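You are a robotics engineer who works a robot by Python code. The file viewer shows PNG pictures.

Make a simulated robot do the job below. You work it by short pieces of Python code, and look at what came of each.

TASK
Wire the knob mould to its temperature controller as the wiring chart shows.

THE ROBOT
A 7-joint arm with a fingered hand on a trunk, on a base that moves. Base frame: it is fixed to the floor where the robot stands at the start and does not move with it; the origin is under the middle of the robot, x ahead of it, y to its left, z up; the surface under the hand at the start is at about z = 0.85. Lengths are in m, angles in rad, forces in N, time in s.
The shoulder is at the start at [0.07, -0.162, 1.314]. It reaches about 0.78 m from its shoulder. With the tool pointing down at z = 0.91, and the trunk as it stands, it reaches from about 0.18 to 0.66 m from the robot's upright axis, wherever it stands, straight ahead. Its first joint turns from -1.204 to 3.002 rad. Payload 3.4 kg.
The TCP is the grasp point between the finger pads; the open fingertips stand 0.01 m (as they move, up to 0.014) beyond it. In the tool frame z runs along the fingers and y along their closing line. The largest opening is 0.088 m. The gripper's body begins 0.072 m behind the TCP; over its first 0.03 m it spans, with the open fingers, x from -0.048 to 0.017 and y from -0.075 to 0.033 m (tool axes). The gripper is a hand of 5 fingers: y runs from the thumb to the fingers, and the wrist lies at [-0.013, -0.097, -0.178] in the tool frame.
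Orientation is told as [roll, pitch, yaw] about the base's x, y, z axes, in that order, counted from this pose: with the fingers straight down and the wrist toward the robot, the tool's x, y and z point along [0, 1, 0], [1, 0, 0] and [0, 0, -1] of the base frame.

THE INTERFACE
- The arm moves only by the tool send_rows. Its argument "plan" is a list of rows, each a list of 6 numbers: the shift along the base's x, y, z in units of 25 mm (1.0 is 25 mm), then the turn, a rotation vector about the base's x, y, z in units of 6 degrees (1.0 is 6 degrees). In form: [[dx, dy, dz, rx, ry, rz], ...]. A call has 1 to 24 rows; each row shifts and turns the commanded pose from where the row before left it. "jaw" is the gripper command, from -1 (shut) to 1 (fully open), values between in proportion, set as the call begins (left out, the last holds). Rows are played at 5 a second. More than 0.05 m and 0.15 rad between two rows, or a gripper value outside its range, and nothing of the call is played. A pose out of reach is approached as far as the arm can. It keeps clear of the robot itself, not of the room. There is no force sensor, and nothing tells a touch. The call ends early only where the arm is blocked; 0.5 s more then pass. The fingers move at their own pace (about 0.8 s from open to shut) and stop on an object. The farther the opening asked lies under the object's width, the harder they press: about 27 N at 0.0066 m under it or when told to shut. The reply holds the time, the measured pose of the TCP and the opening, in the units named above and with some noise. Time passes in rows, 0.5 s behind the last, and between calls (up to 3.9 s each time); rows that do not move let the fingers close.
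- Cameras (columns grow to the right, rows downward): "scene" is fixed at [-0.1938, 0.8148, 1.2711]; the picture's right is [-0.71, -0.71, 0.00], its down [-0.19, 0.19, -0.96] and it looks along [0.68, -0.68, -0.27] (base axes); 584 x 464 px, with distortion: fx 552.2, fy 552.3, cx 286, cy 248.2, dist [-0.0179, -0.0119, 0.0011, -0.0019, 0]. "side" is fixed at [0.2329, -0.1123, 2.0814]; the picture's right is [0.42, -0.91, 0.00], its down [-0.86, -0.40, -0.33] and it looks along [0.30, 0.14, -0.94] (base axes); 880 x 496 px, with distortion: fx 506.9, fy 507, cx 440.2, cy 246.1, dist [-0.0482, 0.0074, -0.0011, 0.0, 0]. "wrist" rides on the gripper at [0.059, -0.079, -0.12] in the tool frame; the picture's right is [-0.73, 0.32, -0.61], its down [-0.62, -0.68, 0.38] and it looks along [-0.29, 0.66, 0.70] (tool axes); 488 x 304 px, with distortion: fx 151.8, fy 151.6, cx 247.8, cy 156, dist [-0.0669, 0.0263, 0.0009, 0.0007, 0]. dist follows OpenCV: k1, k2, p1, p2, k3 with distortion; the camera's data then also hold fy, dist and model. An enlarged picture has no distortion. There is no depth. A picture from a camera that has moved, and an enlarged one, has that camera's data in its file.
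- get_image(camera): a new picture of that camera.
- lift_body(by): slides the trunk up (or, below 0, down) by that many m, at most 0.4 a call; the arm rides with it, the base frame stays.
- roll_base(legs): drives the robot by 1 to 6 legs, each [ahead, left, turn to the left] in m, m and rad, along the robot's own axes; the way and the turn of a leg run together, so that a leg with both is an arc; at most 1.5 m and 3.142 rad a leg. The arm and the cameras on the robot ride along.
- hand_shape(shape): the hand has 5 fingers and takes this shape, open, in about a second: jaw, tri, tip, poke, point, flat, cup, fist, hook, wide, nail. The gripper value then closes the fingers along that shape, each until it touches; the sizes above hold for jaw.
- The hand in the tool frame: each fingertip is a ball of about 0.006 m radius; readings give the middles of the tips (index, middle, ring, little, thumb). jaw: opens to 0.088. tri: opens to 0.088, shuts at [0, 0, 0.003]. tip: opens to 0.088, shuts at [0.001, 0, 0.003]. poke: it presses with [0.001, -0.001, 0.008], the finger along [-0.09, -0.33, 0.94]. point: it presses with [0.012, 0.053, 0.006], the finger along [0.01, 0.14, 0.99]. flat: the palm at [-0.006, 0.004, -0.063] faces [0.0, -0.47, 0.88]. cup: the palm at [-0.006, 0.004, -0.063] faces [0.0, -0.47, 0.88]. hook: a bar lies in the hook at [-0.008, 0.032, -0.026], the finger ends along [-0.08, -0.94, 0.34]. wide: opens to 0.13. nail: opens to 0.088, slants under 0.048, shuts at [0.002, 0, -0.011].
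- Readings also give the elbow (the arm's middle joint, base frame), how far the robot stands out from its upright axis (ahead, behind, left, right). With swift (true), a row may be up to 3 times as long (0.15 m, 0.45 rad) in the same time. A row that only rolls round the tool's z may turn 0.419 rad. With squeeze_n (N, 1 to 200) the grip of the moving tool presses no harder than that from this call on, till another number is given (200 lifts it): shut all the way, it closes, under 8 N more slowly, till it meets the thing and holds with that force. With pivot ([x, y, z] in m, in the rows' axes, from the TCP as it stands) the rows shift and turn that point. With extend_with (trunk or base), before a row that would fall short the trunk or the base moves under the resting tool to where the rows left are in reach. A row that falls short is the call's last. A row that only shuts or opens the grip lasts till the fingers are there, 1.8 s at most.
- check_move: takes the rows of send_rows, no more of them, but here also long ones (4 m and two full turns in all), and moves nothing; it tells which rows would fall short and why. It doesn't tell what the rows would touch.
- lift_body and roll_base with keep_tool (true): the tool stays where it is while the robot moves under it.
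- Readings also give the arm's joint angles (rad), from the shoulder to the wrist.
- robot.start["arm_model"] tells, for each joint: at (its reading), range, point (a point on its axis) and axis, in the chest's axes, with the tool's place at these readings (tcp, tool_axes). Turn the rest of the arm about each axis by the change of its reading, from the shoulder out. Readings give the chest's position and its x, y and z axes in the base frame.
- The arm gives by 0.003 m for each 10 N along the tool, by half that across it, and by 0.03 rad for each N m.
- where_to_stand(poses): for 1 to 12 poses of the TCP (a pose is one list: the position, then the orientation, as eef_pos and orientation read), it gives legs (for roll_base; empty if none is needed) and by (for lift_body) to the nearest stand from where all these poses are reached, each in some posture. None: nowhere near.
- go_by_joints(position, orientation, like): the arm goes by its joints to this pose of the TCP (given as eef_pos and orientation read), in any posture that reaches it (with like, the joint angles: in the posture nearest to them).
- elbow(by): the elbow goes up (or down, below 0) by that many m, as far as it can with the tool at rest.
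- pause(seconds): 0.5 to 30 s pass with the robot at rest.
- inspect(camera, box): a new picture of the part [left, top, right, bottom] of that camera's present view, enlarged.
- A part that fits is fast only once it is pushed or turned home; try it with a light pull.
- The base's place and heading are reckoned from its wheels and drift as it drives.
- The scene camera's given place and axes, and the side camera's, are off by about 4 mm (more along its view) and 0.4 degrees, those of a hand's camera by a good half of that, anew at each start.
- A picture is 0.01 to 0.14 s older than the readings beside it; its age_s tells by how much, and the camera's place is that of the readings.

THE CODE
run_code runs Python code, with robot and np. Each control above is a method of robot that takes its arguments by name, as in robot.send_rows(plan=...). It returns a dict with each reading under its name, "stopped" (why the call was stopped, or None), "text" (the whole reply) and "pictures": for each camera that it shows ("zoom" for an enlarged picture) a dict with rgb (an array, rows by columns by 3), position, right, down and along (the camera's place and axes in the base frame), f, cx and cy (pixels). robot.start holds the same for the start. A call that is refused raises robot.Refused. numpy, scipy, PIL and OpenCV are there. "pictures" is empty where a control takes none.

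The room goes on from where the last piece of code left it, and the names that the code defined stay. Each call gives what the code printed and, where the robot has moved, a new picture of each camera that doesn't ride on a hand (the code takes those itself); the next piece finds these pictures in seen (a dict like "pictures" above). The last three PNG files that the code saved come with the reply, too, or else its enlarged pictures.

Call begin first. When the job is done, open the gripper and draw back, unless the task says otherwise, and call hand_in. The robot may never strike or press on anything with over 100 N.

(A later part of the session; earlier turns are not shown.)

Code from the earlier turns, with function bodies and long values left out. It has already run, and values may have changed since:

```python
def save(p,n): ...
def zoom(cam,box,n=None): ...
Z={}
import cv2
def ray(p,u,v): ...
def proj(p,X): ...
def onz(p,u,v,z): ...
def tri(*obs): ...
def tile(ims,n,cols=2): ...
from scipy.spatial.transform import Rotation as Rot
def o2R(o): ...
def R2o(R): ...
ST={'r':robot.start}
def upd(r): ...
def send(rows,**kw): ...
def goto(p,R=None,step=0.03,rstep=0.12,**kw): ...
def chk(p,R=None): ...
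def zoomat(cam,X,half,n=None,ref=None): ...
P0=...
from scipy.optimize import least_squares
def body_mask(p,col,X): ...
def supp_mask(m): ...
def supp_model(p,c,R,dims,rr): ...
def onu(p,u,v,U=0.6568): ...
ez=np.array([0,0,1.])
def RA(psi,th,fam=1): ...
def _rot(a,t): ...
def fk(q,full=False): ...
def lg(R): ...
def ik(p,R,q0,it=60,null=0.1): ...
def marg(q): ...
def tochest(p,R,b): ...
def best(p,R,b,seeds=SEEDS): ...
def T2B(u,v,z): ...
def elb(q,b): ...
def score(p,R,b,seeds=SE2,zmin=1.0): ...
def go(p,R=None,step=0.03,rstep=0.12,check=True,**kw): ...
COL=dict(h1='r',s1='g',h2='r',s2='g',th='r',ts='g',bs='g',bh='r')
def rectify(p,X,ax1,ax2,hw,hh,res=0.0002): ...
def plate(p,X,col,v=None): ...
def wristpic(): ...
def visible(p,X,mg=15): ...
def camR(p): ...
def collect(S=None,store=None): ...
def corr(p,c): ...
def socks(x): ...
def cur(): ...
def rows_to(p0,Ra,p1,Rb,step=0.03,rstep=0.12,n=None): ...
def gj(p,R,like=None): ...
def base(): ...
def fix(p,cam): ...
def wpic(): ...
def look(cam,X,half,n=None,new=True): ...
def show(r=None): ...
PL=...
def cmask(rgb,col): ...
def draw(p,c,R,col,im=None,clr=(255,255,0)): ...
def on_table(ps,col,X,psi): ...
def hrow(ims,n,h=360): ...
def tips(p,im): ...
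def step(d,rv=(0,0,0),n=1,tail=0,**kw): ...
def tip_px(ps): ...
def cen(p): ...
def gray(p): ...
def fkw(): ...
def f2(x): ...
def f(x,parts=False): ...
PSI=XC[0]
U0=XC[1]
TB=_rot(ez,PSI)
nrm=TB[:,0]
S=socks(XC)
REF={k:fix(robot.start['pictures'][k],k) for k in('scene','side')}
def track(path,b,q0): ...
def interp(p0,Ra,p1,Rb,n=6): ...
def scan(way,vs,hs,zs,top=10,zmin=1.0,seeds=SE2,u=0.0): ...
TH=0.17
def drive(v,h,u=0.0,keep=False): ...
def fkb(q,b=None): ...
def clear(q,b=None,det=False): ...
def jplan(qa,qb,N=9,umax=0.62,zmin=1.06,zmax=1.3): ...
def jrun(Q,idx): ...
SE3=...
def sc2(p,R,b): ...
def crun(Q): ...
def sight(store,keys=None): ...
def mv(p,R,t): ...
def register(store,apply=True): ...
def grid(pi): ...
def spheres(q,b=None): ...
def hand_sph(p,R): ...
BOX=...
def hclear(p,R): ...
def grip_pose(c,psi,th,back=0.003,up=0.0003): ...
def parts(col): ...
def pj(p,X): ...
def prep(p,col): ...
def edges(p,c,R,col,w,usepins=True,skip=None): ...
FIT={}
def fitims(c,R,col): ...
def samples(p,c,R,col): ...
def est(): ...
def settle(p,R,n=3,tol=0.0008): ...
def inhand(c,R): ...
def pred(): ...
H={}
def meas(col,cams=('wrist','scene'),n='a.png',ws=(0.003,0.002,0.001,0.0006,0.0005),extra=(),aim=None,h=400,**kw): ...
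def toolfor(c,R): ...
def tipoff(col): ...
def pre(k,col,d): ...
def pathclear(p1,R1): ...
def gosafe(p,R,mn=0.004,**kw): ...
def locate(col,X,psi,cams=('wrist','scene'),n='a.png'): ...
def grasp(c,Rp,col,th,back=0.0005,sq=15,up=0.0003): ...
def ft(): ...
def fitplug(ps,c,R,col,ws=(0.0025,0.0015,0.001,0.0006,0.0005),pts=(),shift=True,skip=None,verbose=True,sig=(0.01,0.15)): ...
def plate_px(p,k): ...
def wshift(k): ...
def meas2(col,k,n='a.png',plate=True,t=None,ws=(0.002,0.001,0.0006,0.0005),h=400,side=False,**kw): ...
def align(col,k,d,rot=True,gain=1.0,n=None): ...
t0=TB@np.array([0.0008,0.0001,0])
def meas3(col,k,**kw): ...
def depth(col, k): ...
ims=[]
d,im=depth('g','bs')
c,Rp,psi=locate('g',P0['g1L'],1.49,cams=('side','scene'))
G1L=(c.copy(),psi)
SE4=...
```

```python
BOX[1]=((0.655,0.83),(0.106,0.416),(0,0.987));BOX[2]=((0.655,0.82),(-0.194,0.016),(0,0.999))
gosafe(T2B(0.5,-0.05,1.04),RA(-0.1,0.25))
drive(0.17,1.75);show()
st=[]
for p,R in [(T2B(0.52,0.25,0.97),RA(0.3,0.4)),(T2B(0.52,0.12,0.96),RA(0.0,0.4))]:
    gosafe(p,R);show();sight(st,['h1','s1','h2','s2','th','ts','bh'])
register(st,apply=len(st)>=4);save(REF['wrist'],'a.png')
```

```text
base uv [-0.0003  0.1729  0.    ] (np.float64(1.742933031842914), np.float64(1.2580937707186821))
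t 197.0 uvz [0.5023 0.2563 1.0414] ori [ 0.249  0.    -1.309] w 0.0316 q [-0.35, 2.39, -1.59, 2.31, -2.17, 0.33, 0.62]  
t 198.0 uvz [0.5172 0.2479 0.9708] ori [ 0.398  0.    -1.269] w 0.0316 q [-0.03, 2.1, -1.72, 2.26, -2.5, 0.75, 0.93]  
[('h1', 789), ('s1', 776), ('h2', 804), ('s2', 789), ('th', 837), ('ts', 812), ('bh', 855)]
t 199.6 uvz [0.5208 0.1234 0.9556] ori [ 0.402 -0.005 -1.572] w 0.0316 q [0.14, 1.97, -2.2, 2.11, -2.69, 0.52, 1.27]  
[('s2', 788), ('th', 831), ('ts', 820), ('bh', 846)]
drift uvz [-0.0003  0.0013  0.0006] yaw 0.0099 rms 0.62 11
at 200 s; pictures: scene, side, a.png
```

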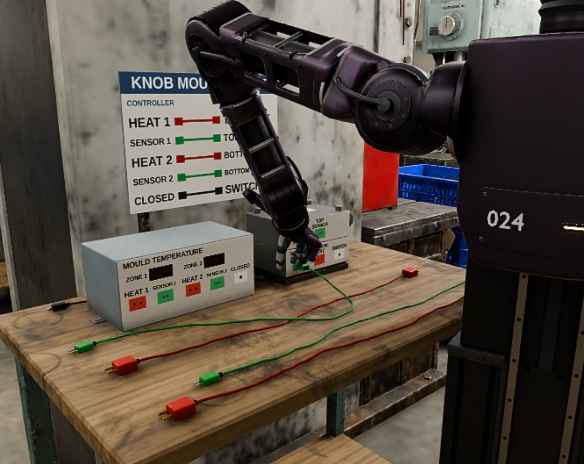

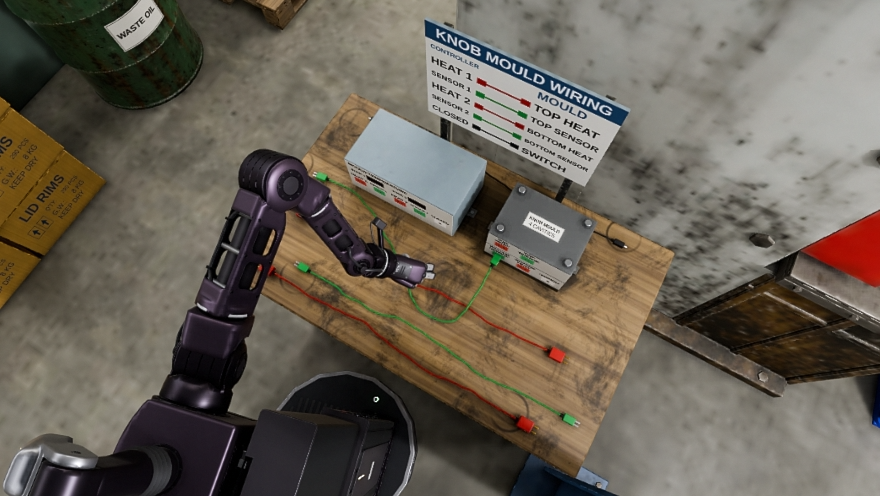

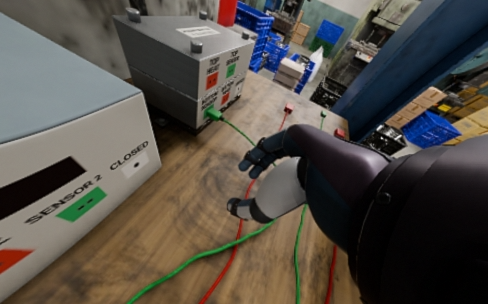

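```python
def chkway(way):
    p0,Ra=cur();rows=[];n=max(1,24//len(way))
    for p,R in way: rows+=rows_to(p0,Ra,p,R,n=n);p0,Ra=p,R
    t=robot.check_move(plan=rows)['text'].split('\n')[0];print('n/leg',n,t);return t.startswith('every')
c,psi=G1L;psi=1.606
pg,Rg=grip_pose(c,psi,0.19,0.0015);print(hclear(pg,Rg))
way=[(T2B(0.56,0.2,0.96),RA(0.1,0.19)),(T2B(0.56,0.42,0.96),RA(1.0,0.19)),(pg+[0,0,0.05],Rg),(pg,Rg),(T2B(0.55,0.42,0.91),RA(1.0,0.19)),(T2B(0.56,0.22,0.91),RA(PSI,0.22)),(S['s2']-0.014*nrm,RA(PSI,0.22))]
if chkway(way):
    for p,R in way[:2]:gosafe(p,R);show()
    gosafe(pg+[0,0,0.035],Rg,jaw=-0.2);show()
    c,Rp,psi=locate('g',c,psi)
```

```text
[0.082 0.058 0.034 0.025 0.129]
n/leg 3 every row is in reach
t 200.8 uvz [0.5613 0.1986 0.9635] ori [ 0.187   0.007  -1.4751] w 0.0316 q [-0.79, 2.02, -1.49, 1.88, -2.08, -0.07, 0.74]  
t 203.0 uvz [0.5602 0.4173 0.9608] ori [ 0.194  -0.006  -0.5641] w 0.0316 q [-0.56, 2.17, -1.14, 1.95, -2.51, 0.45, 0.45]  
t 204.7 uvz [0.6282 0.4981 0.8915] ori [0.189  0.003  0.0339] w 0.0344 q [-0.25, 1.79, -1.2, 1.4, -2.88, 0.29, -0.02]  
plug uvz [0.6288 0.4978 0.8553] psi 1.643 rms 1.44
plug uvz [0.628  0.4975 0.8565] rpy [ 0.056 -0.015  1.697] n [(40, 68), (53, 66)] med 0.112 along -0.3 perp [-0.2 -0.5  0. ]
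at 205 s; pictures: scene, side, a.png
```

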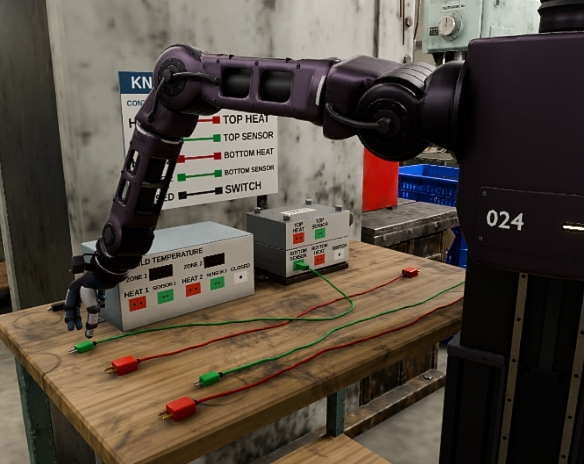

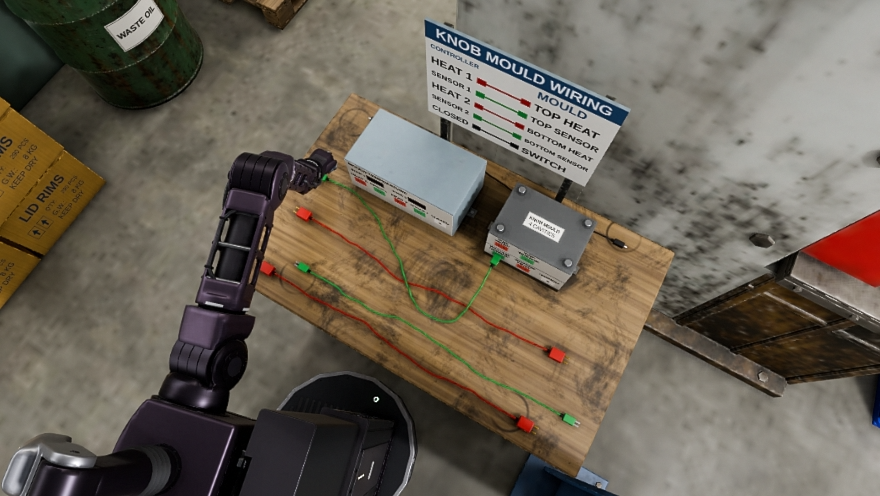

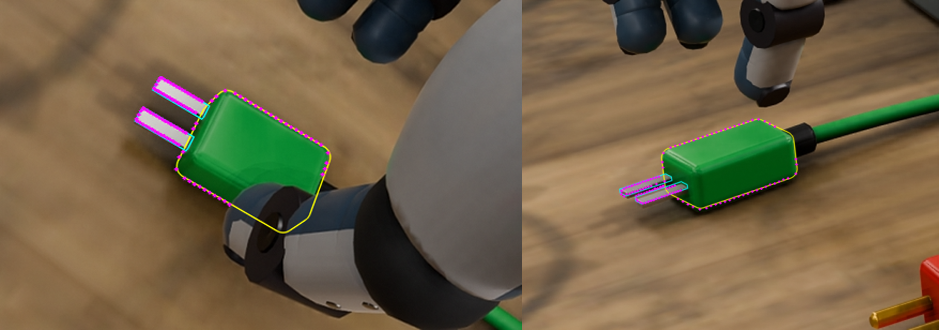

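```python
def sdist(p,c,R,V,r,Q):
    uv,s=pj(p,c+V@R.T);s=s.mean()
    h=uv[cv2.convexHull(uv.astype(np.float32),returnPoints=False)[:,0]] if len(V)>2 else uv
    A=h;B=np.roll(h,-1,0);e=B-A;t=np.clip(((Q[:,None]-A)*e).sum(2)/np.maximum((e*e).sum(1),1e-12),0,1);d=np.linalg.norm(Q[:,None]-A-t[...,None]*e,axis=2).min(1)
    if len(V)>2:
        cr=e[:,0]*(Q[:,None,1]-A[:,1])-e[:,1]*(Q[:,None,0]-A[:,0]);ins=(cr>=0).all(1)|(cr<=0).all(1);d=np.where(ins,-d,d)
    return (d/s-r)*1000
def caldims(col,sets):
    m0=dict(PL[col])
    def setp(y):PL[col].update(d=tuple(y[:3]),rr=y[3],pl=y[4],pw=(y[5],y[6] if col=='g' else y[5]),py=y[7] if m0['py'] else 0.0)
    y0=np.r_[m0['d'],m0['rr'],m0['pl'],m0['pw'],m0['py']]
    def f(x):
        setp(x[:8]);o=[(x[:8]-y0)*100];P=parts(col)
        for i,(ps,Es,c,R) in enumerate(sets):
            z=x[8+9*i:17+9*i];cc=c+z[:3];RR=Rot.from_rotvec(z[3:6]).as_matrix()@R;o.append(z[6:]*500)
            for p,E in zip(ps,Es):
                for k,(V,r) in enumerate(P):
                    Q=np.array([e[4] for e in E if e[0]==k])
                    if len(Q):o.append(sdist(p,cc-(z[6:] if p['cam']=='wrist' else 0),RR,V,r,Q))
        return np.concatenate(o)
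    o=least_squares(f,np.r_[y0,np.zeros(9*len(sets))],x_scale=np.r_[[.001]*8,([.001]*3+[.05]*3+[.001]*3)*len(sets)],loss='soft_l1',f_scale=0.1,diff_step=None);setp(o.x[:8])
    print(np.round(o.x[:8]*1000,2),'med',np.median(np.abs(o.fun)))
sets=[(FIT['ps'],FIT['E'],c,Rp)];keep=dict(FIT)
for zs,k,ps_ in (('g1','g1L',1.49),('g2','g2L',1.49)):
    ps=[fix(Z['d_'+k],'side'),fix(Z[zs],'scene')];c_,p_=on_table(ps[:1],'g',P0[k],ps_);c_,R_=fitplug(ps,c_,_rot(ez,p_),'g');sets.append((FIT['ps'],FIT['E'],c_,R_))
caldims('g',sets)
sets=[]
for zs,k in (('g1','r1L'),('g2','r2L')):
    ps=[fix(Z['d_'+k],'side'),fix(Z[zs],'scene')];c_,p_=on_table(ps[:1],'r',P0[k],1.49);c_,R_=fitplug(ps,c_,_rot(ez,p_),'r');sets.append((FIT['ps'],FIT['E'],c_,R_))
caldims('r',sets);c_,R_=fitplug(ps,c_,R_,'r');hrow(fitims(c_,R_,'r'),'b.png',330)
c,Rp,psi=locate('g',c,psi)
```

```text
plug uvz [0.6289 0.494  0.8553] psi 1.488 rms 0.12
plug uvz [0.6288 0.4937 0.856 ] rpy [ 0.064 -0.003  1.566] n [(55, 60), (44, 64)] med 0.092 along 0.0 perp [0. 0. 0.]
plug uvz [0.3935 0.3932 0.8553] psi 1.494 rms 0.08
plug uvz [0.3935 0.3929 0.8559] rpy [0.018 0.011 1.568] n [(53, 62), (51, 62)] med 0.059 along 0.0 perp [0. 0. 0.]
[27.83 17.66 12.36  2.14 11.88  2.83  0.8   4.03] med 0.06651734372573569
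plug uvz [0.5146 0.4736 0.8584] psi 1.482 rms 0.07
plug uvz [0.5149 0.474  0.8575] rpy [-0.015 -0.002  1.565] n [(78, 52), (54, 68)] med 0.071 along 0.0 perp [0. 0. 0.]
plug uvz [0.3446 0.4709 0.8584] psi 1.481 rms 0.09
plug uvz [0.3448 0.4712 0.8579] rpy [0.02  0.009 1.55 ] n [(78, 52), (75, 65)] med 0.079 along 0.0 perp [0. 0. 0.]
[34.14 25.88 18.32  2.58 14.    3.42  3.6   6.51] med 0.05460324473604682
plug uvz [0.3448 0.4713 0.8578] rpy [0.017 0.011 1.549] n [(78, 52), (74, 64)] med 0.066 along 0.0 perp [0. 0. 0.]
plug uvz [0.6288 0.4978 0.8553] psi 1.649 rms 1.43
plug uvz [0.628  0.4975 0.8565] rpy [ 0.046 -0.011  1.69 ] n [(42, 64), (55, 66)] med 0.081 along 0.3 perp [-0.2 -0.7  0. ]
at 205 s; pictures: b.png, a.png
```

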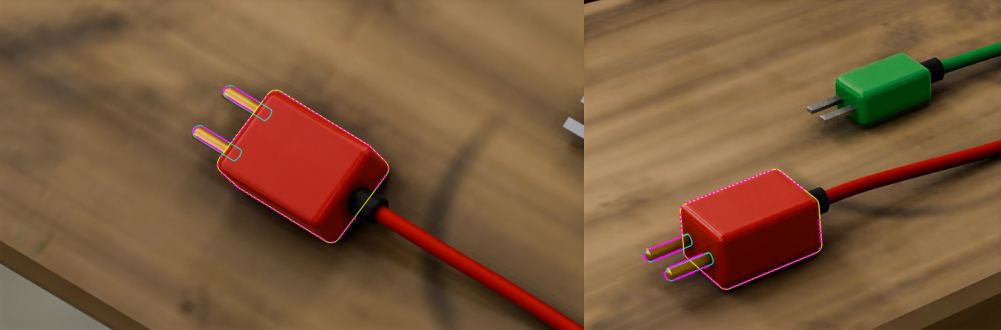

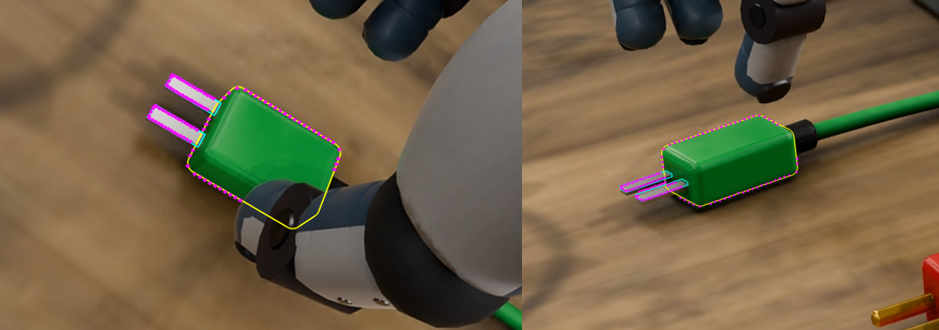

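```python
grasp(c,Rp,'g',0.19,back=0.0012)
step([0,0,0.012],n=3,tail=2);ft();upd(robot.pause(seconds=2));ft();meas('g')
```

```text
clear [0.083 0.06  0.036 0.027 0.129]
settle err [-0.1 -0.1  0.1]
t 207.2 uvz [0.6286 0.4953 0.8619] ori [ 0.186  -0.004   0.0399] w 0.0344 q [-0.12, 1.69, -1.28, 1.32, -2.86, 0.32, -0.12]  
in hand [ 1.3 -0.4  5.8] [-3.091 -0.175 -0.002]
0.0142 [[0.008, 0.011, 0.0025], [-0.0072, 0.0127, 0.0026], [0.0003, -0.0145, 0.0014]]
w 0.0129 [[8.0, 11.0, 2.5], [-8.1, 10.7, 2.9], [0.3, -14.5, 1.4]]
w 0.0129 [[8.0, 11.0, 2.5], [-8.1, 10.7, 2.9], [0.3, -14.5, 1.4]]
plug uvz [0.6275 0.4974 0.8685] rpy [-0.011  0.011  1.703] n [(38, 66), (39, 65)] med 0.091 along -0.1 perp [-0.2 -0.6 -0. ]
in hand [-0.1 -0.8  5.1] [ 3.137 -0.197 -0.015]
at 212 s; pictures: scene, side, a.png
```

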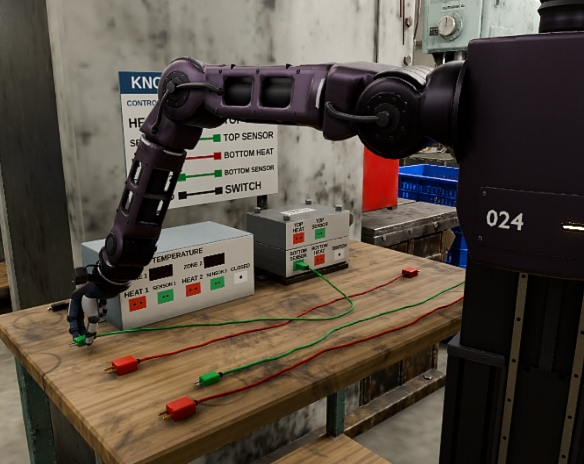

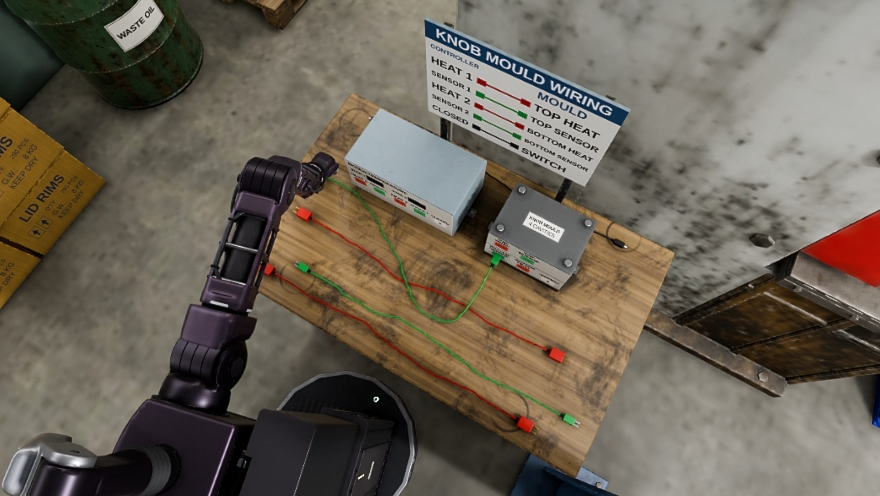

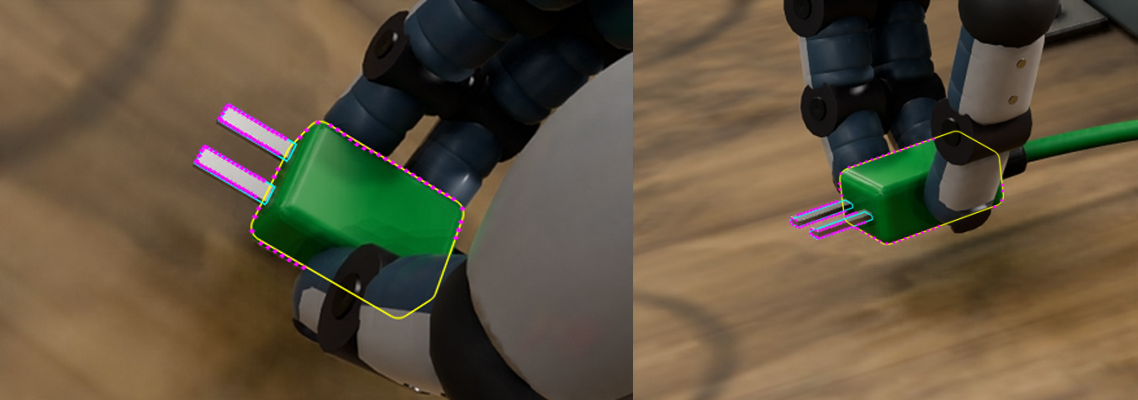

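```python
def carry(way,col):
    for c_,psi_ in way:
        gosafe(*toolfor(c_,_rot(ez,psi_)),step=0.015,rstep=0.07);show();ft()
        t=np.array(ST['r']['fingertips'])
        if abs(t[0,1]-t[1,1])>0.005:print('GRIP SKEW');return False
    return True
ok=carry([(T2B(0.57,0.47,0.91),1.2),(T2B(0.55,0.38,0.92),0.5),(T2B(0.56,0.28,0.91),PSI)],'g')
if ok:
    meas('g',n=None);carry([(pre('s2','g',0.035),PSI)],'g');meas2('g','s2')
```

```text
t 214.1 uvz [0.5719 0.4693 0.9154] ori [ 0.201   0.011  -0.3841] w 0.0128 q [-0.18, 1.92, -1.18, 1.76, -2.38, 0.63, -0.09]  
w 0.0128 [[6.1, 11.4, 3.4], [-8.1, 10.7, 2.9], [0.3, -14.5, 1.4]]
t 216.7 uvz [0.5496 0.3769 0.9268] ori [ 0.198   0.01   -1.0801] w 0.0134 q [-0.16, 1.98, -1.25, 1.86, -1.83, 0.74, 0.08]  
w 0.0134 [[6.1, 11.4, 3.4], [-8.1, 10.7, 2.9], [0.3, -14.5, 1.4]]
t 218.9 uvz [0.558  0.2789 0.9137] ori [ 0.196   0.004  -1.6651] w 0.0124 q [-0.1, 1.92, -1.52, 1.68, -1.22, 0.66, -0.06]  
w 0.0124 [[8.1, 9.4, 2.6], [-8.4, 11.1, 2.5], [-0.9, -14.0, 1.3]]
plug uvz [0.5603 0.281  0.9079] rpy [-0.004  0.002  0.038] n [(38, 64), (34, 2)] med 0.055 along -0.7 perp [ 0.2  0.6 -0.4]
in hand [ 1.1 -2.2  6.1] [-3.139 -0.198 -0.055]
t 220.6 uvz [0.5921 0.2    0.9043] ori [ 0.205   0.005  -1.7081] w 0.0131 q [-0.02, 1.82, -1.86, 1.53, -0.94, 0.46, -0.37]  
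w 0.0131 [[6.1, 11.3, 2.6], [-8.4, 11.1, 2.5], [-0.9, -14.0, 1.3]]
wrist shift by plate [0.8 0.1 0.1] area 0.95
plug uvz [0.5957 0.2016 0.8984] rpy [-0.016  0.013 -0.046] n [(38, 66), (32, 5)] med 0.077 along -0.8 perp [ 0.   0.1 -0.1]
in hand [ 2.2 -1.8  6.5] [ 3.124 -0.218 -0.014]
TIP err mm [-33.63  -2.3   -0.54] rot [-0.015  0.013 -0.046]
at 221 s; pictures: scene, side, a.png
```

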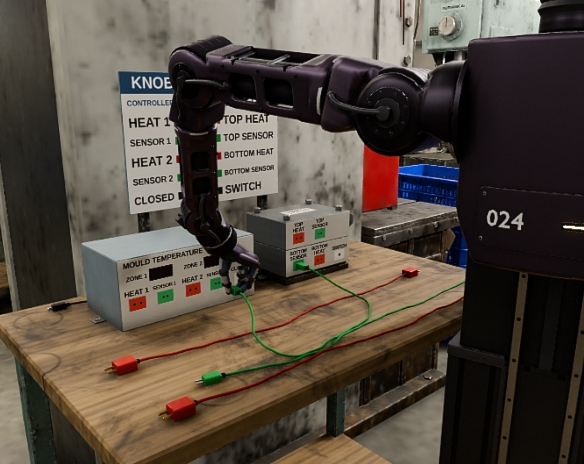

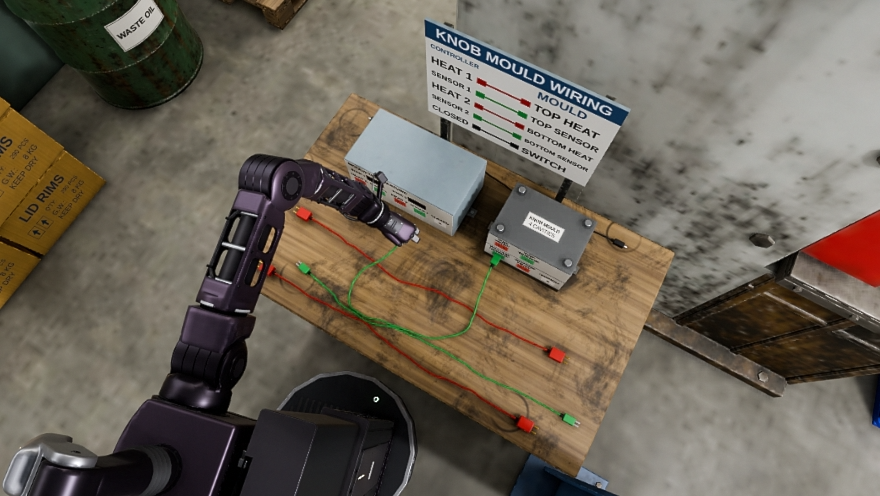

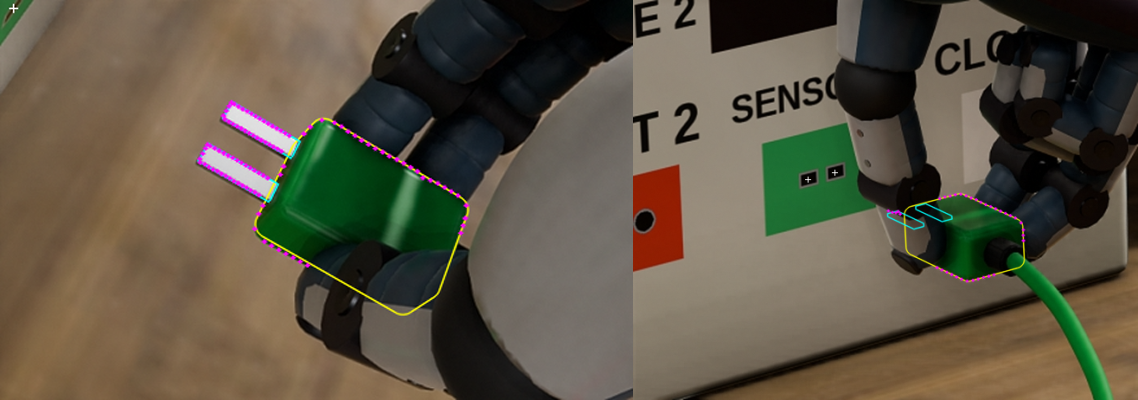

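```python
import io,contextlib
def quiet(fn,*a,**k):
    with contextlib.redirect_stdout(io.StringIO()): return fn(*a,**k)
def rep(tag=''):
    print(tag,'tip',np.round(H['e']*1000,2),'rot',np.round(TB.T@lg(H['Rw']@TB.T),3),'hand',np.round(H['x']*1000,1),'n',[(sum(e_[0]==0 for e_ in Ei),sum(e_[0]>0 for e_ in Ei)) for Ei in FIT['E']],'t',None if H['t'] is None else np.round(TB.T@H['t']*1000,1),'perp',np.round(TB.T@FIT['sh']*1000,1))
def approach(col,k,far=(0.026,0.021),near=(0.011,0.005),dfin=0.0025,tol=0.00045):
    global t0
    ts=[H['t']] if H.get('t') is not None else []
    for d in far:
        align(col,k,d);quiet(meas2,col,k,n=None);rep()
        if H['t'] is not None:ts.append(H['t'])
    t0=np.mean(ts,0)
    for d in near:
        align(col,k,d,rot=np.abs(lg(H['Rw']@TB.T)@TB[:,1:]).max()>0.012);quiet(meas2,col,k,n=None,plate=False,t=t0);rep()
    for i in range(4):
        align(col,k,dfin,rot=False,gain=0.85);quiet(meas2,col,k,plate=False,t=t0);rep()
        if np.abs(H['e'][1:]).max()<tol:break
print(hclear(*toolfor(pre('s2','g',-0.012),TB)))
approach('g','s2')
```

```text
[0.068 0.044 0.02  0.016 0.038]
 tip [-27.52   0.74   0.26] rot [ 0.013 -0.009  0.008] hand [ 0.8 -1.6  6.5] n [(37, 66), (32, 6)] t [ 1.7  1.3 -0.4] perp [ 0.1  0.2 -0.1]
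 tip [-20.41  -1.1   -0.29] rot [-0.001  0.005  0.002] hand [ 1.  -2.5  6.6] n [(38, 65), (33, 6)] t [ 1.1 -0.5  0.4] perp [ 0.1  0.3 -0.2]
 tip [-10.17  -0.47   0.11] rot [-0.007  0.004  0.002] hand [ 1.8 -0.9  7.4] n [(37, 65), (34, 5)] t [1.2 0.3 0. ] perp [ 0.   0.1 -0. ]
 tip [-4.41 -0.45 -1.45] rot [ 0.002 -0.007 -0.019] hand [ 1.5 -0.5  6.9] n [(35, 61), (33, 4)] t [1.2 0.3 0. ] perp [ 0.1  0.3 -0.2]
 tip [-1.98 -1.83 -0.83] rot [-0.01   0.002 -0.028] hand [ 2.1 -0.6  7.3] n [(35, 29), (31, 4)] t [1.2 0.3 0. ] perp [ 0.2  0.5 -0.3]
 tip [-3.98  1.32  1.44] rot [ 0.009 -0.01  -0.026] hand [ 1.5 -1.6  6. ] n [(35, 49), (31, 5)] t [1.2 0.3 0. ] perp [ 0.2  0.4 -0.3]
 tip [-2.26  1.14  0.29] rot [-0.011 -0.011  0.004] hand [ 1.6 -0.6  7.3] n [(33, 12), (31, 6)] t [1.2 0.3 0. ] perp [ 0.2  0.5 -0.3]
 tip [-2.86 -0.09  0.48] rot [-0.019 -0.01  -0.001] hand [ 0.8 -1.4  6.1] n [(36, 20), (32, 6)] t [1.2 0.3 0. ] perp [ 0.2  0.4 -0.3]
at 228 s; pictures: scene, side, a.png
```

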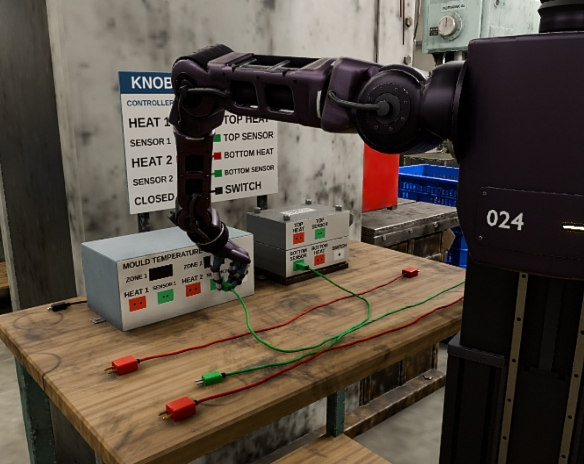

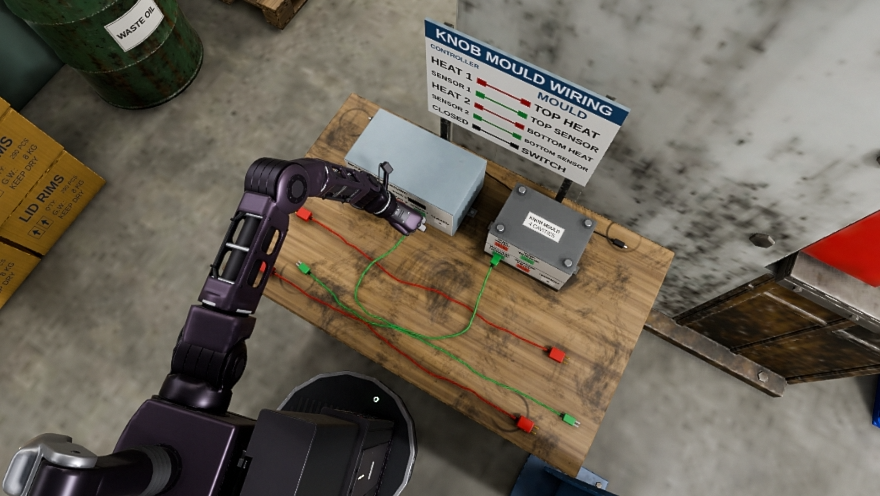

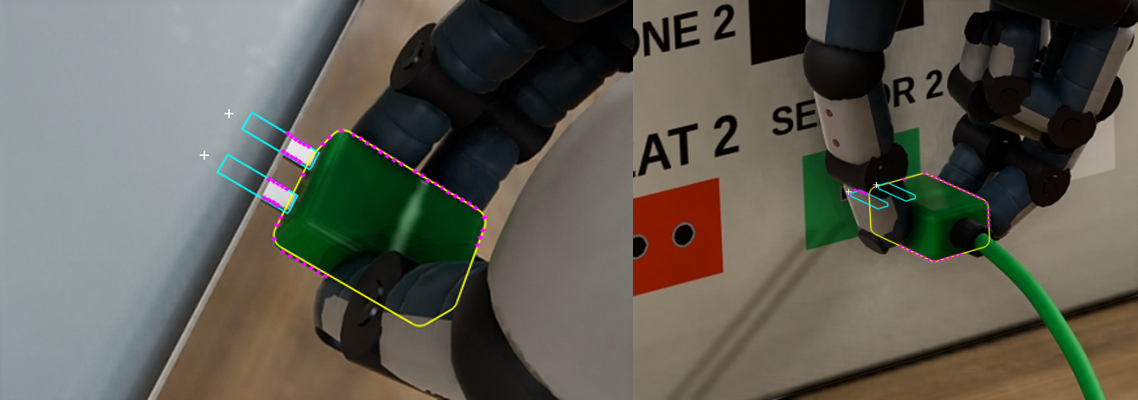

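```python
def adv(col,k,d,dv=0,dz=0,n='a.png'):
    step(TB@np.array([d,dv,dz]),tail=2);quiet(meas3,col,k,n=n);rep('adv')
ims=[]
adv('g','s2',0.003,0,-0.0003);ims.append(look('scene',S['s2']-0.005*nrm,14)['rgb'])
for i in range(2):adv('g','s2',0.002);ims.append(look('scene',S['s2']-0.005*nrm,14)['rgb'])
hrow(ims,'b.png',330)
```

```text
adv tip [-1.78  3.73  2.9 ] rot [ 0.002 -0.065  0.083] hand [ 0.3 -2.4  5.1] n [(28, 0), (30, 0)] t [1.2 0.3 0. ] perp [-0.2 -0.6  0.4]
adv tip [1.82 1.27 0.64] rot [-0.012 -0.041  0.043] hand [ 1.4 -0.3  6.5] n [(21, 0), (30, 0)] t [1.2 0.3 0. ] perp [ 0.2  0.5 -0.3]
adv tip [ 3.56 -1.21 -0.68] rot [-0.028 -0.022 -0.004] hand [ 2.7 -0.2  6.8] n [(14, 0), (30, 0)] t [1.2 0.3 0. ] perp [ 0.1  0.3 -0.2]
at 230 s; pictures: scene, side, a.png, b.png
```

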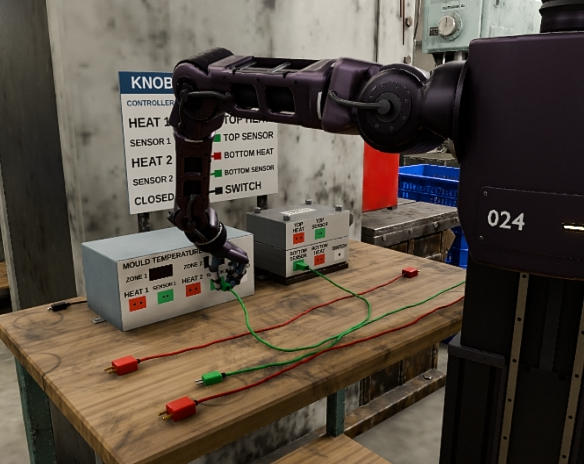

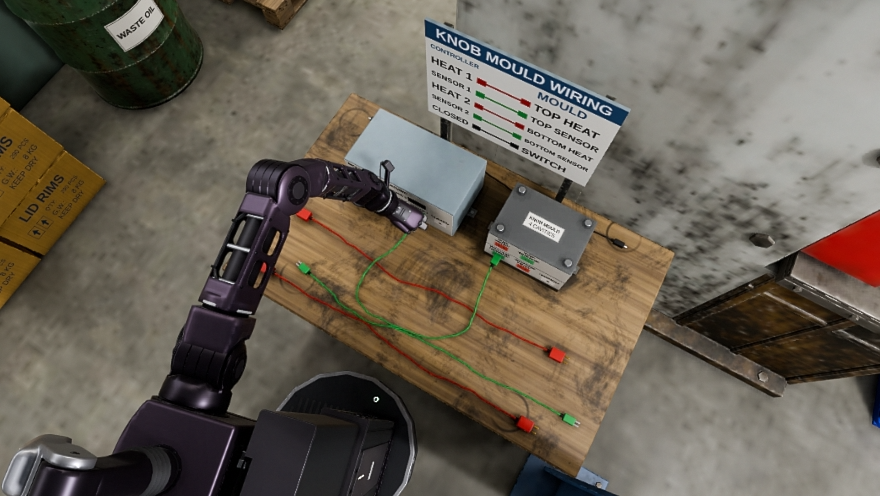

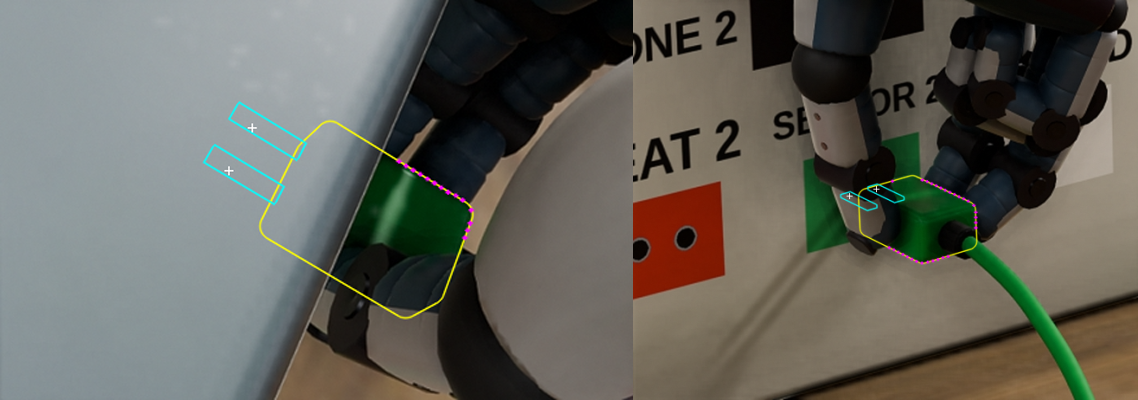

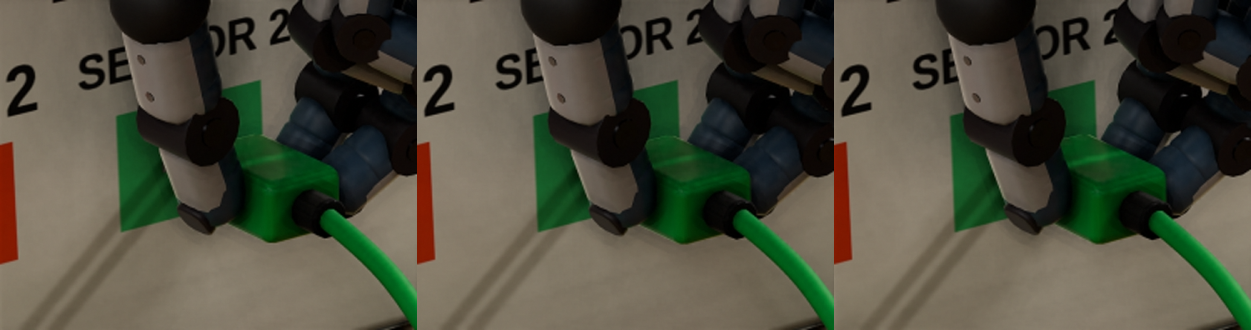

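```python
show();ft();H['e'][0]=0.001;d,im=depth('g','s2')
pd=look('side',S['s2']-0.015*nrm,25);ps=look('scene',S['s2']-0.01*nrm,14)
c0=S['s2']-nrm*tipoff('g')
hrow([im,draw(ps,c0,TB,'g'),draw(pd,c0,TB,'g')],'a.png',462)
```

```text
t 230.2 uvz [0.6288 0.2014 0.9035] ori [ 0.203   0.014  -1.6691] w 0.0123 q [0.09, 1.77, -1.99, 1.35, -0.76, 0.51, -0.62]  
w 0.0123 [[7.2, 10.9, 3.1], [-7.3, 12.4, 2.3], [-1.4, -13.5, 1.6]]
depth mm 1.96 of 11.876214651284444 dz -0.53 n 29
at 230 s; pictures: a.png
```

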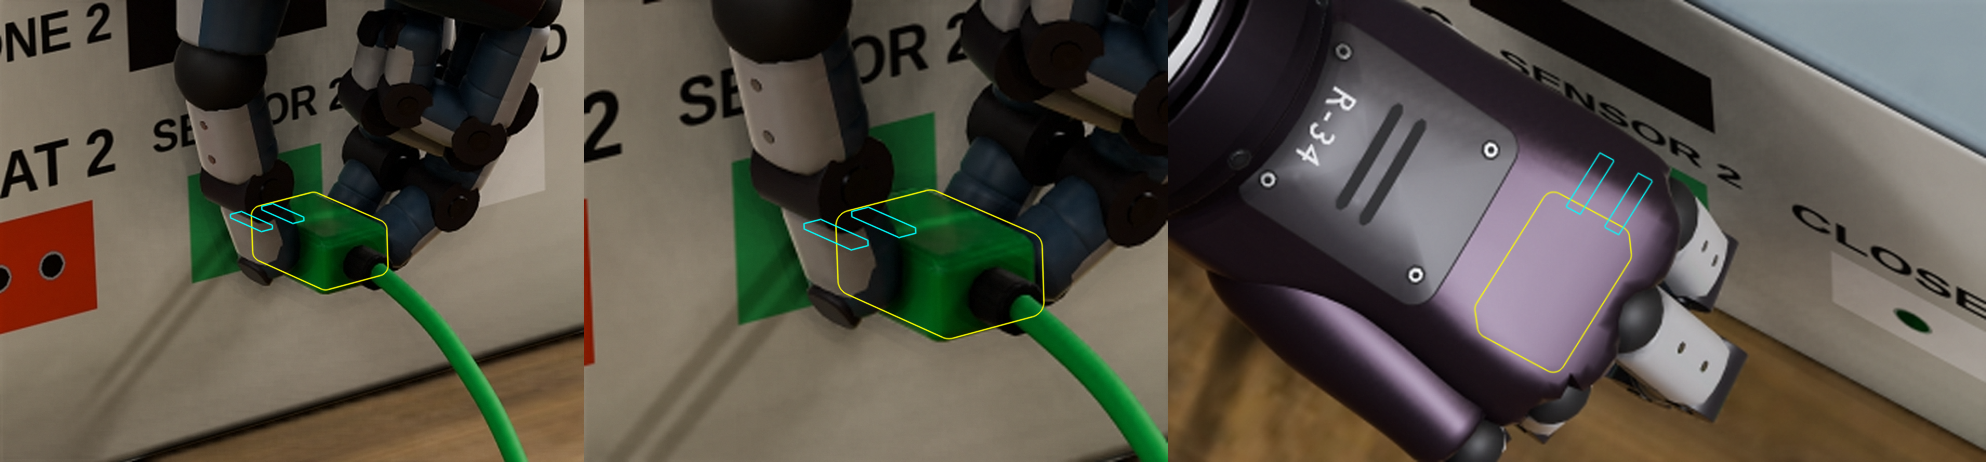

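```python
def pushin(col,k,cmd,maxlag=0.009,nmax=14,stp=0.002):
    ims=[];L=PL[col]['pl']
    for i in range(nmax):
        step(stp*nrm,tail=2);cmd+=stp;d,im=quiet(depth,col,k);p,R=cur();t=np.array(ST['r']['fingertips'])
        print('cmd',round(cmd*1000,1),'depth',round(d*1000,2),'tcp',np.round(TB.T@(p-S[k])*1000,1),'fy',np.round(t[[0,1,4],1]*1000,1));ims.append(im)
        if d>L-0.0002 or cmd-d>maxlag:break
    hrow([ims[0],ims[-1],look('scene',S[k]-0.01*nrm,14)['rgb']],'a.png',360);H['cmd']=cmd
    return d
pushin('g','s2',0.0041,maxlag=0.007)
```

```text
cmd 6.1 depth 2.12 tcp [-25.9  -2.6   3.7] fy [ 10.9  12.4 -13.5]
cmd 8.1 depth 4.0 tcp [-22.9  -1.6   5.9] fy [ 10.9  12.4 -13.5]
cmd 10.1 depth 5.25 tcp [-21.1  -1.8   6.4] fy [ 10.9  12.4 -13.5]
cmd 12.1 depth 6.1 tcp [-21.1  -1.2   5.8] fy [ 10.9  12.4 -13.5]
cmd 14.1 depth 6.09 tcp [-19.1  -1.3   5.5] fy [ 10.9  12.4 -13.5]
at 234 s; pictures: scene, side, a.png
```

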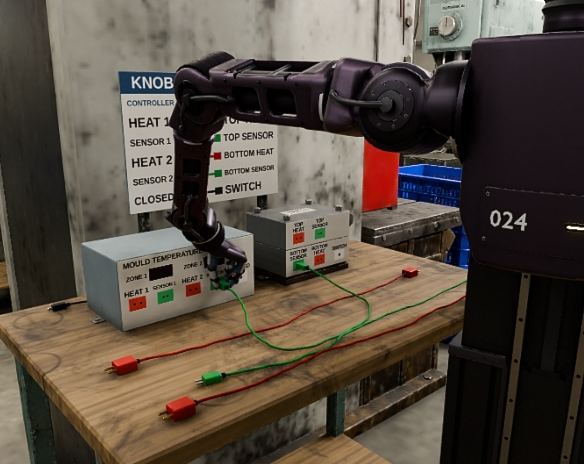

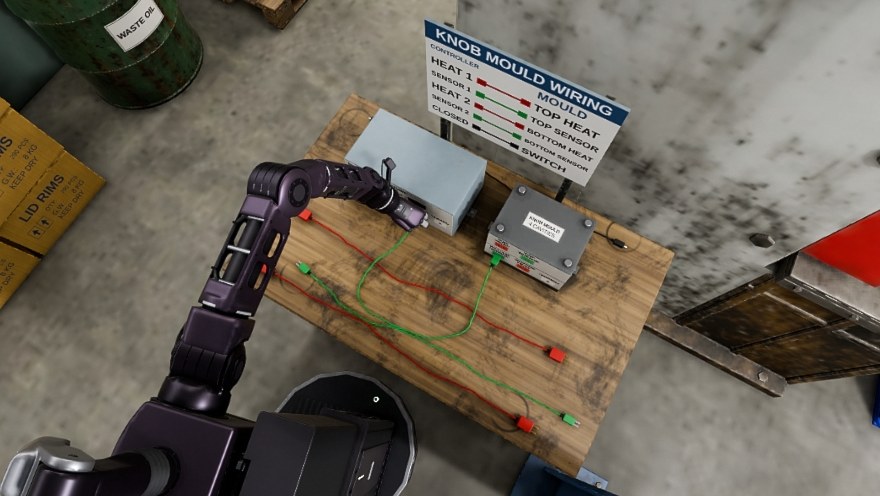

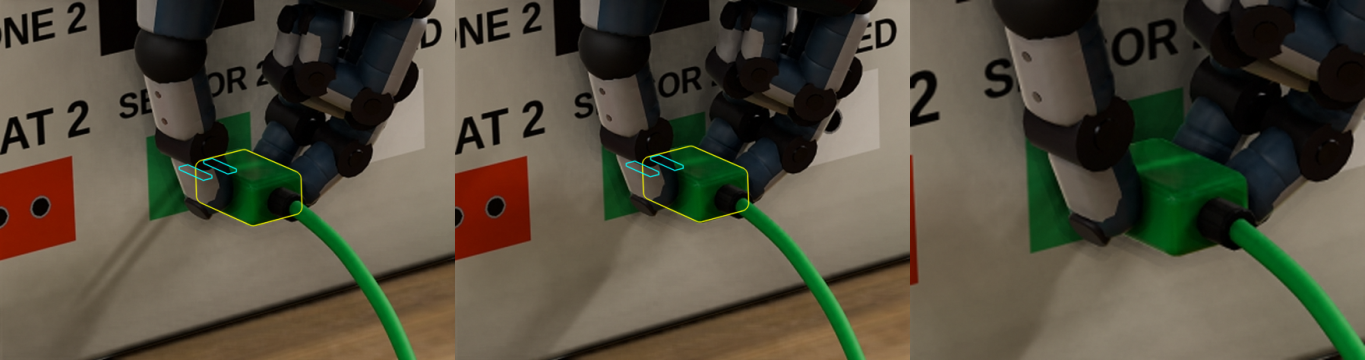

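```python
pushin('g','s2',H['cmd'],maxlag=0.0115)
```

```text
cmd 16.1 depth 10.44 tcp [-16.3  -1.2   6.5] fy [ 10.9  12.4 -13.3]
cmd 18.1 depth 11.86 tcp [-14.8  -0.6   6.1] fy [ 10.9  11.6 -13.3]
at 235 s; pictures: scene, side, a.png
```

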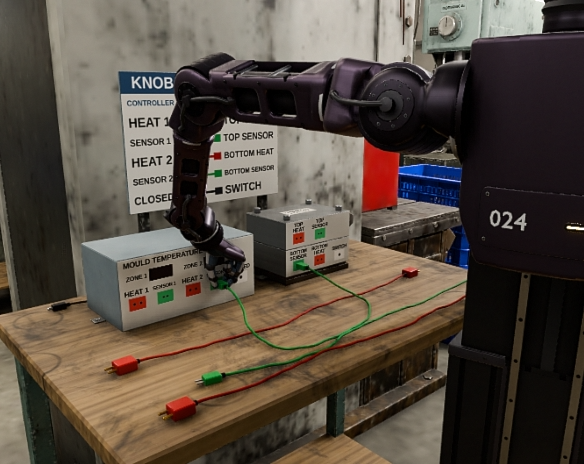

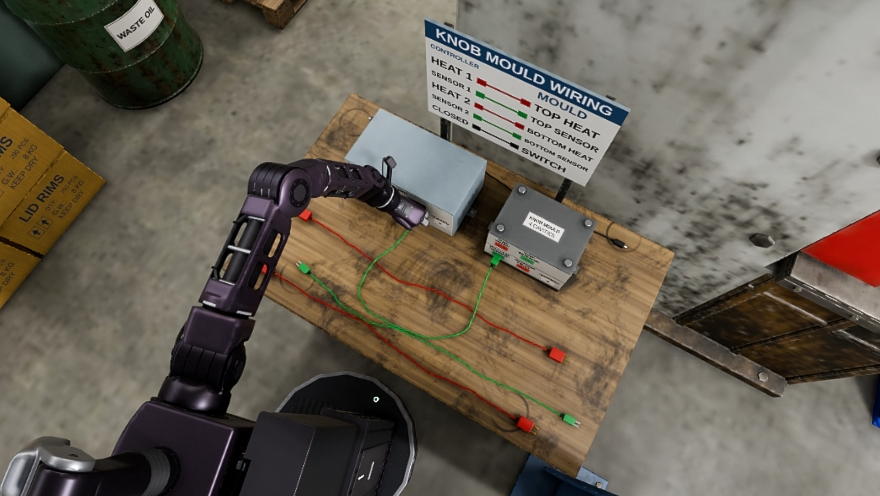

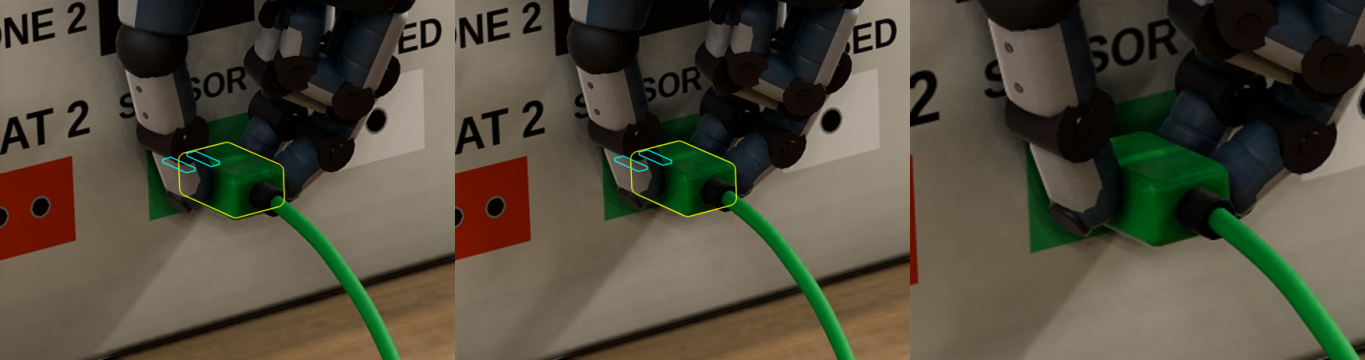

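```python
def finish(col,k,jaw=-0.3,pull=0.0015):
    L=PL[col]['pl'];d0=H['e'][0]
    for i in range(3):
        step(0.0015*nrm,tail=2);H['cmd']+=0.0015;d,_=quiet(depth,col,k);print('push',round(H['cmd']*1000,1),round(d*1000,2))
        if d-d0<0.00015:break
        d0=d
    back=H['cmd']-d+pull;step(-back*nrm,n=4,tail=2);d2,_=quiet(depth,col,k);print('after light pull',round(d2*1000,2),TB.T@(cur()[0]-S[k]))
    if d2<d-0.0008:print('CAME OUT');return
    step(pull*nrm,tail=1)
    send([[0]*6]*3,jaw=jaw)
    step(-0.004*nrm);step(-0.012*nrm+0.03*ez,n=4);step(-0.06*nrm+0.015*ez,n=3);show()
    seated(col,k)
def seated(col,k,n='a.png',cams=('wrist','scene','side')):
    c0=S[k]-nrm*PL[col]['d'][0]/2
    ps=[look(cm,c0,dict(wrist=42,scene=22,side=30)[cm]) for cm in cams]
    if 'wrist' in cams:
        t=quiet(wshift,k) if k in COL else None
    c,R=quiet(fitplug,ps,c0,TB,col,ws=(0.002,0.001,0.0006),skip=lambda p,kk,X,q:kk>0)
    print(k,'gap/offset mm',np.round(TB.T@(c-c0)*1000,2),'rot',np.round(TB.T@lg(R@TB.T),3),[len(E) for E in FIT['E']])
    hrow([p['rgb'] for p in ps],n,330)
finish('g','s2')
```

```text
push 19.6 11.83
after light pull 12.04 [-0.0186  0.0001  0.0065]
t 242.6 uvz [0.5627 0.2008 0.9504] ori [ 0.202   0.009  -1.6661] w 0.0313 q [-0.17, 2.0, -1.76, 1.79, -1.08, 0.36, -0.26]  
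s2 gap/offset mm [0.03 0.11 0.04] rot [-0.002  0.006 -0.003] [45, 24, 41]
at 243 s; pictures: scene, side, a.png
```

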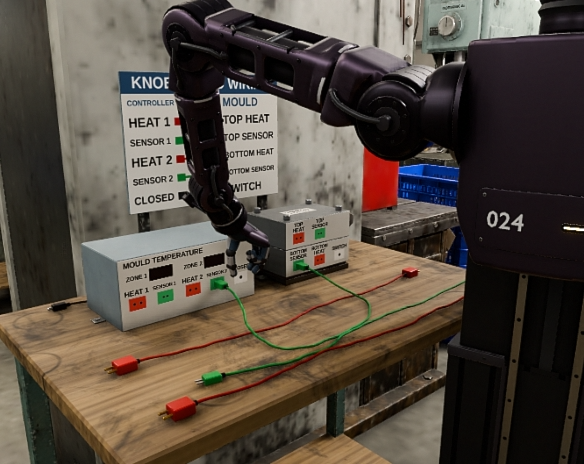

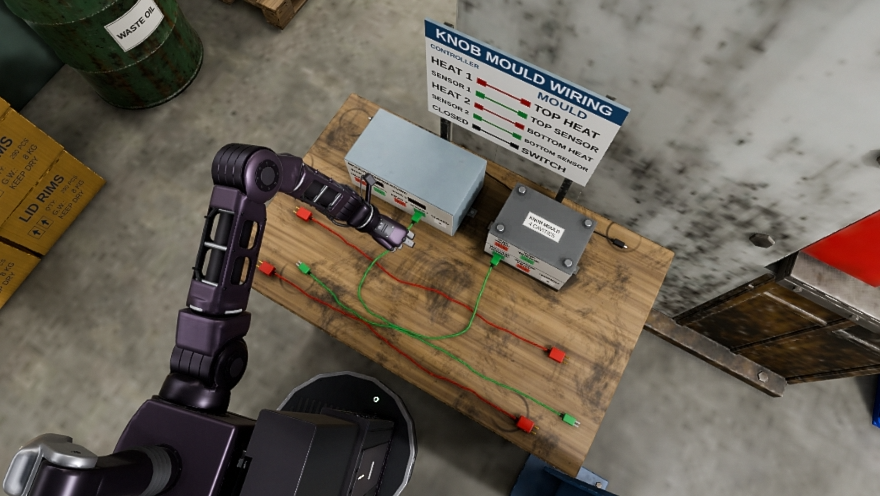

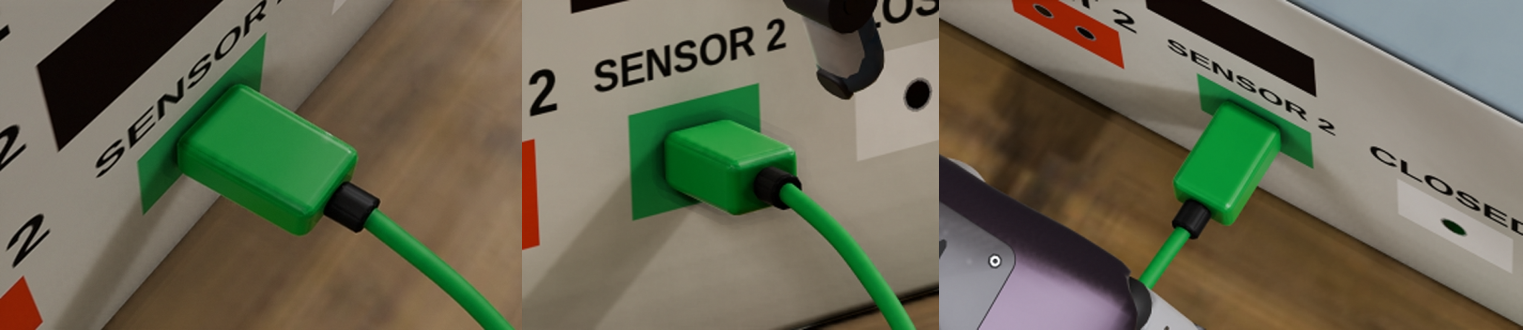

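```python
c,Rp,psi=locate('r',T2B(0.515,0.474,0.858),1.487,cams=('side','scene'))
pg,Rg=grip_pose(c,psi,0.3,0.001);print(hclear(pg,Rg))
way=[(T2B(0.54,0.38,0.96),RA(0.8,0.3)),(pg+[0,0,0.04],Rg),(pg,Rg),(T2B(0.53,0.42,0.91),RA(0.8,0.3)),(T2B(0.56,0.28,0.91),RA(PSI,0.3)),(S['h2']-0.017*nrm,RA(PSI,0.3))]
if chkway(way):
    gosafe(*way[0]);show()
    gosafe(pg+[0,0,0.04],Rg,jaw=0.05);show()
    c,Rp,psi=locate('r',c,psi)
```

```text
plug uvz [0.5147 0.4741 0.8583] psi 1.485 rms 0.07
plug uvz [0.5149 0.4745 0.8578] rpy [0.003 0.003 1.573] n [(78, 52), (75, 71)] med 0.053 along 0.0 perp [0. 0. 0.]
[0.133 0.107 0.071 0.047 0.133]
n/leg 4 every row is in reach
t 245.3 uvz [0.5411 0.3817 0.9595] ori [ 0.303   0.003  -0.7711] w 0.0313 q [-0.31, 2.12, -1.29, 2.09, -2.48, 0.66, 0.56]  
t 247.8 uvz [0.5142 0.4705 0.9021] ori [ 0.3    -0.005  -0.0771] w 0.0455 q [1.0, 1.94, -2.06, 1.99, -2.86, 0.9, -0.29]  
plug uvz [0.5142 0.4751 0.8583] psi 1.499 rms 1.98
plug uvz [0.5145 0.4748 0.858 ] rpy [0.013 0.004 1.568] n [(60, 68), (76, 72)] med 0.052 along 0.8 perp [-0.1 -0.2 -0. ]
at 248 s; pictures: scene, side, a.png
```

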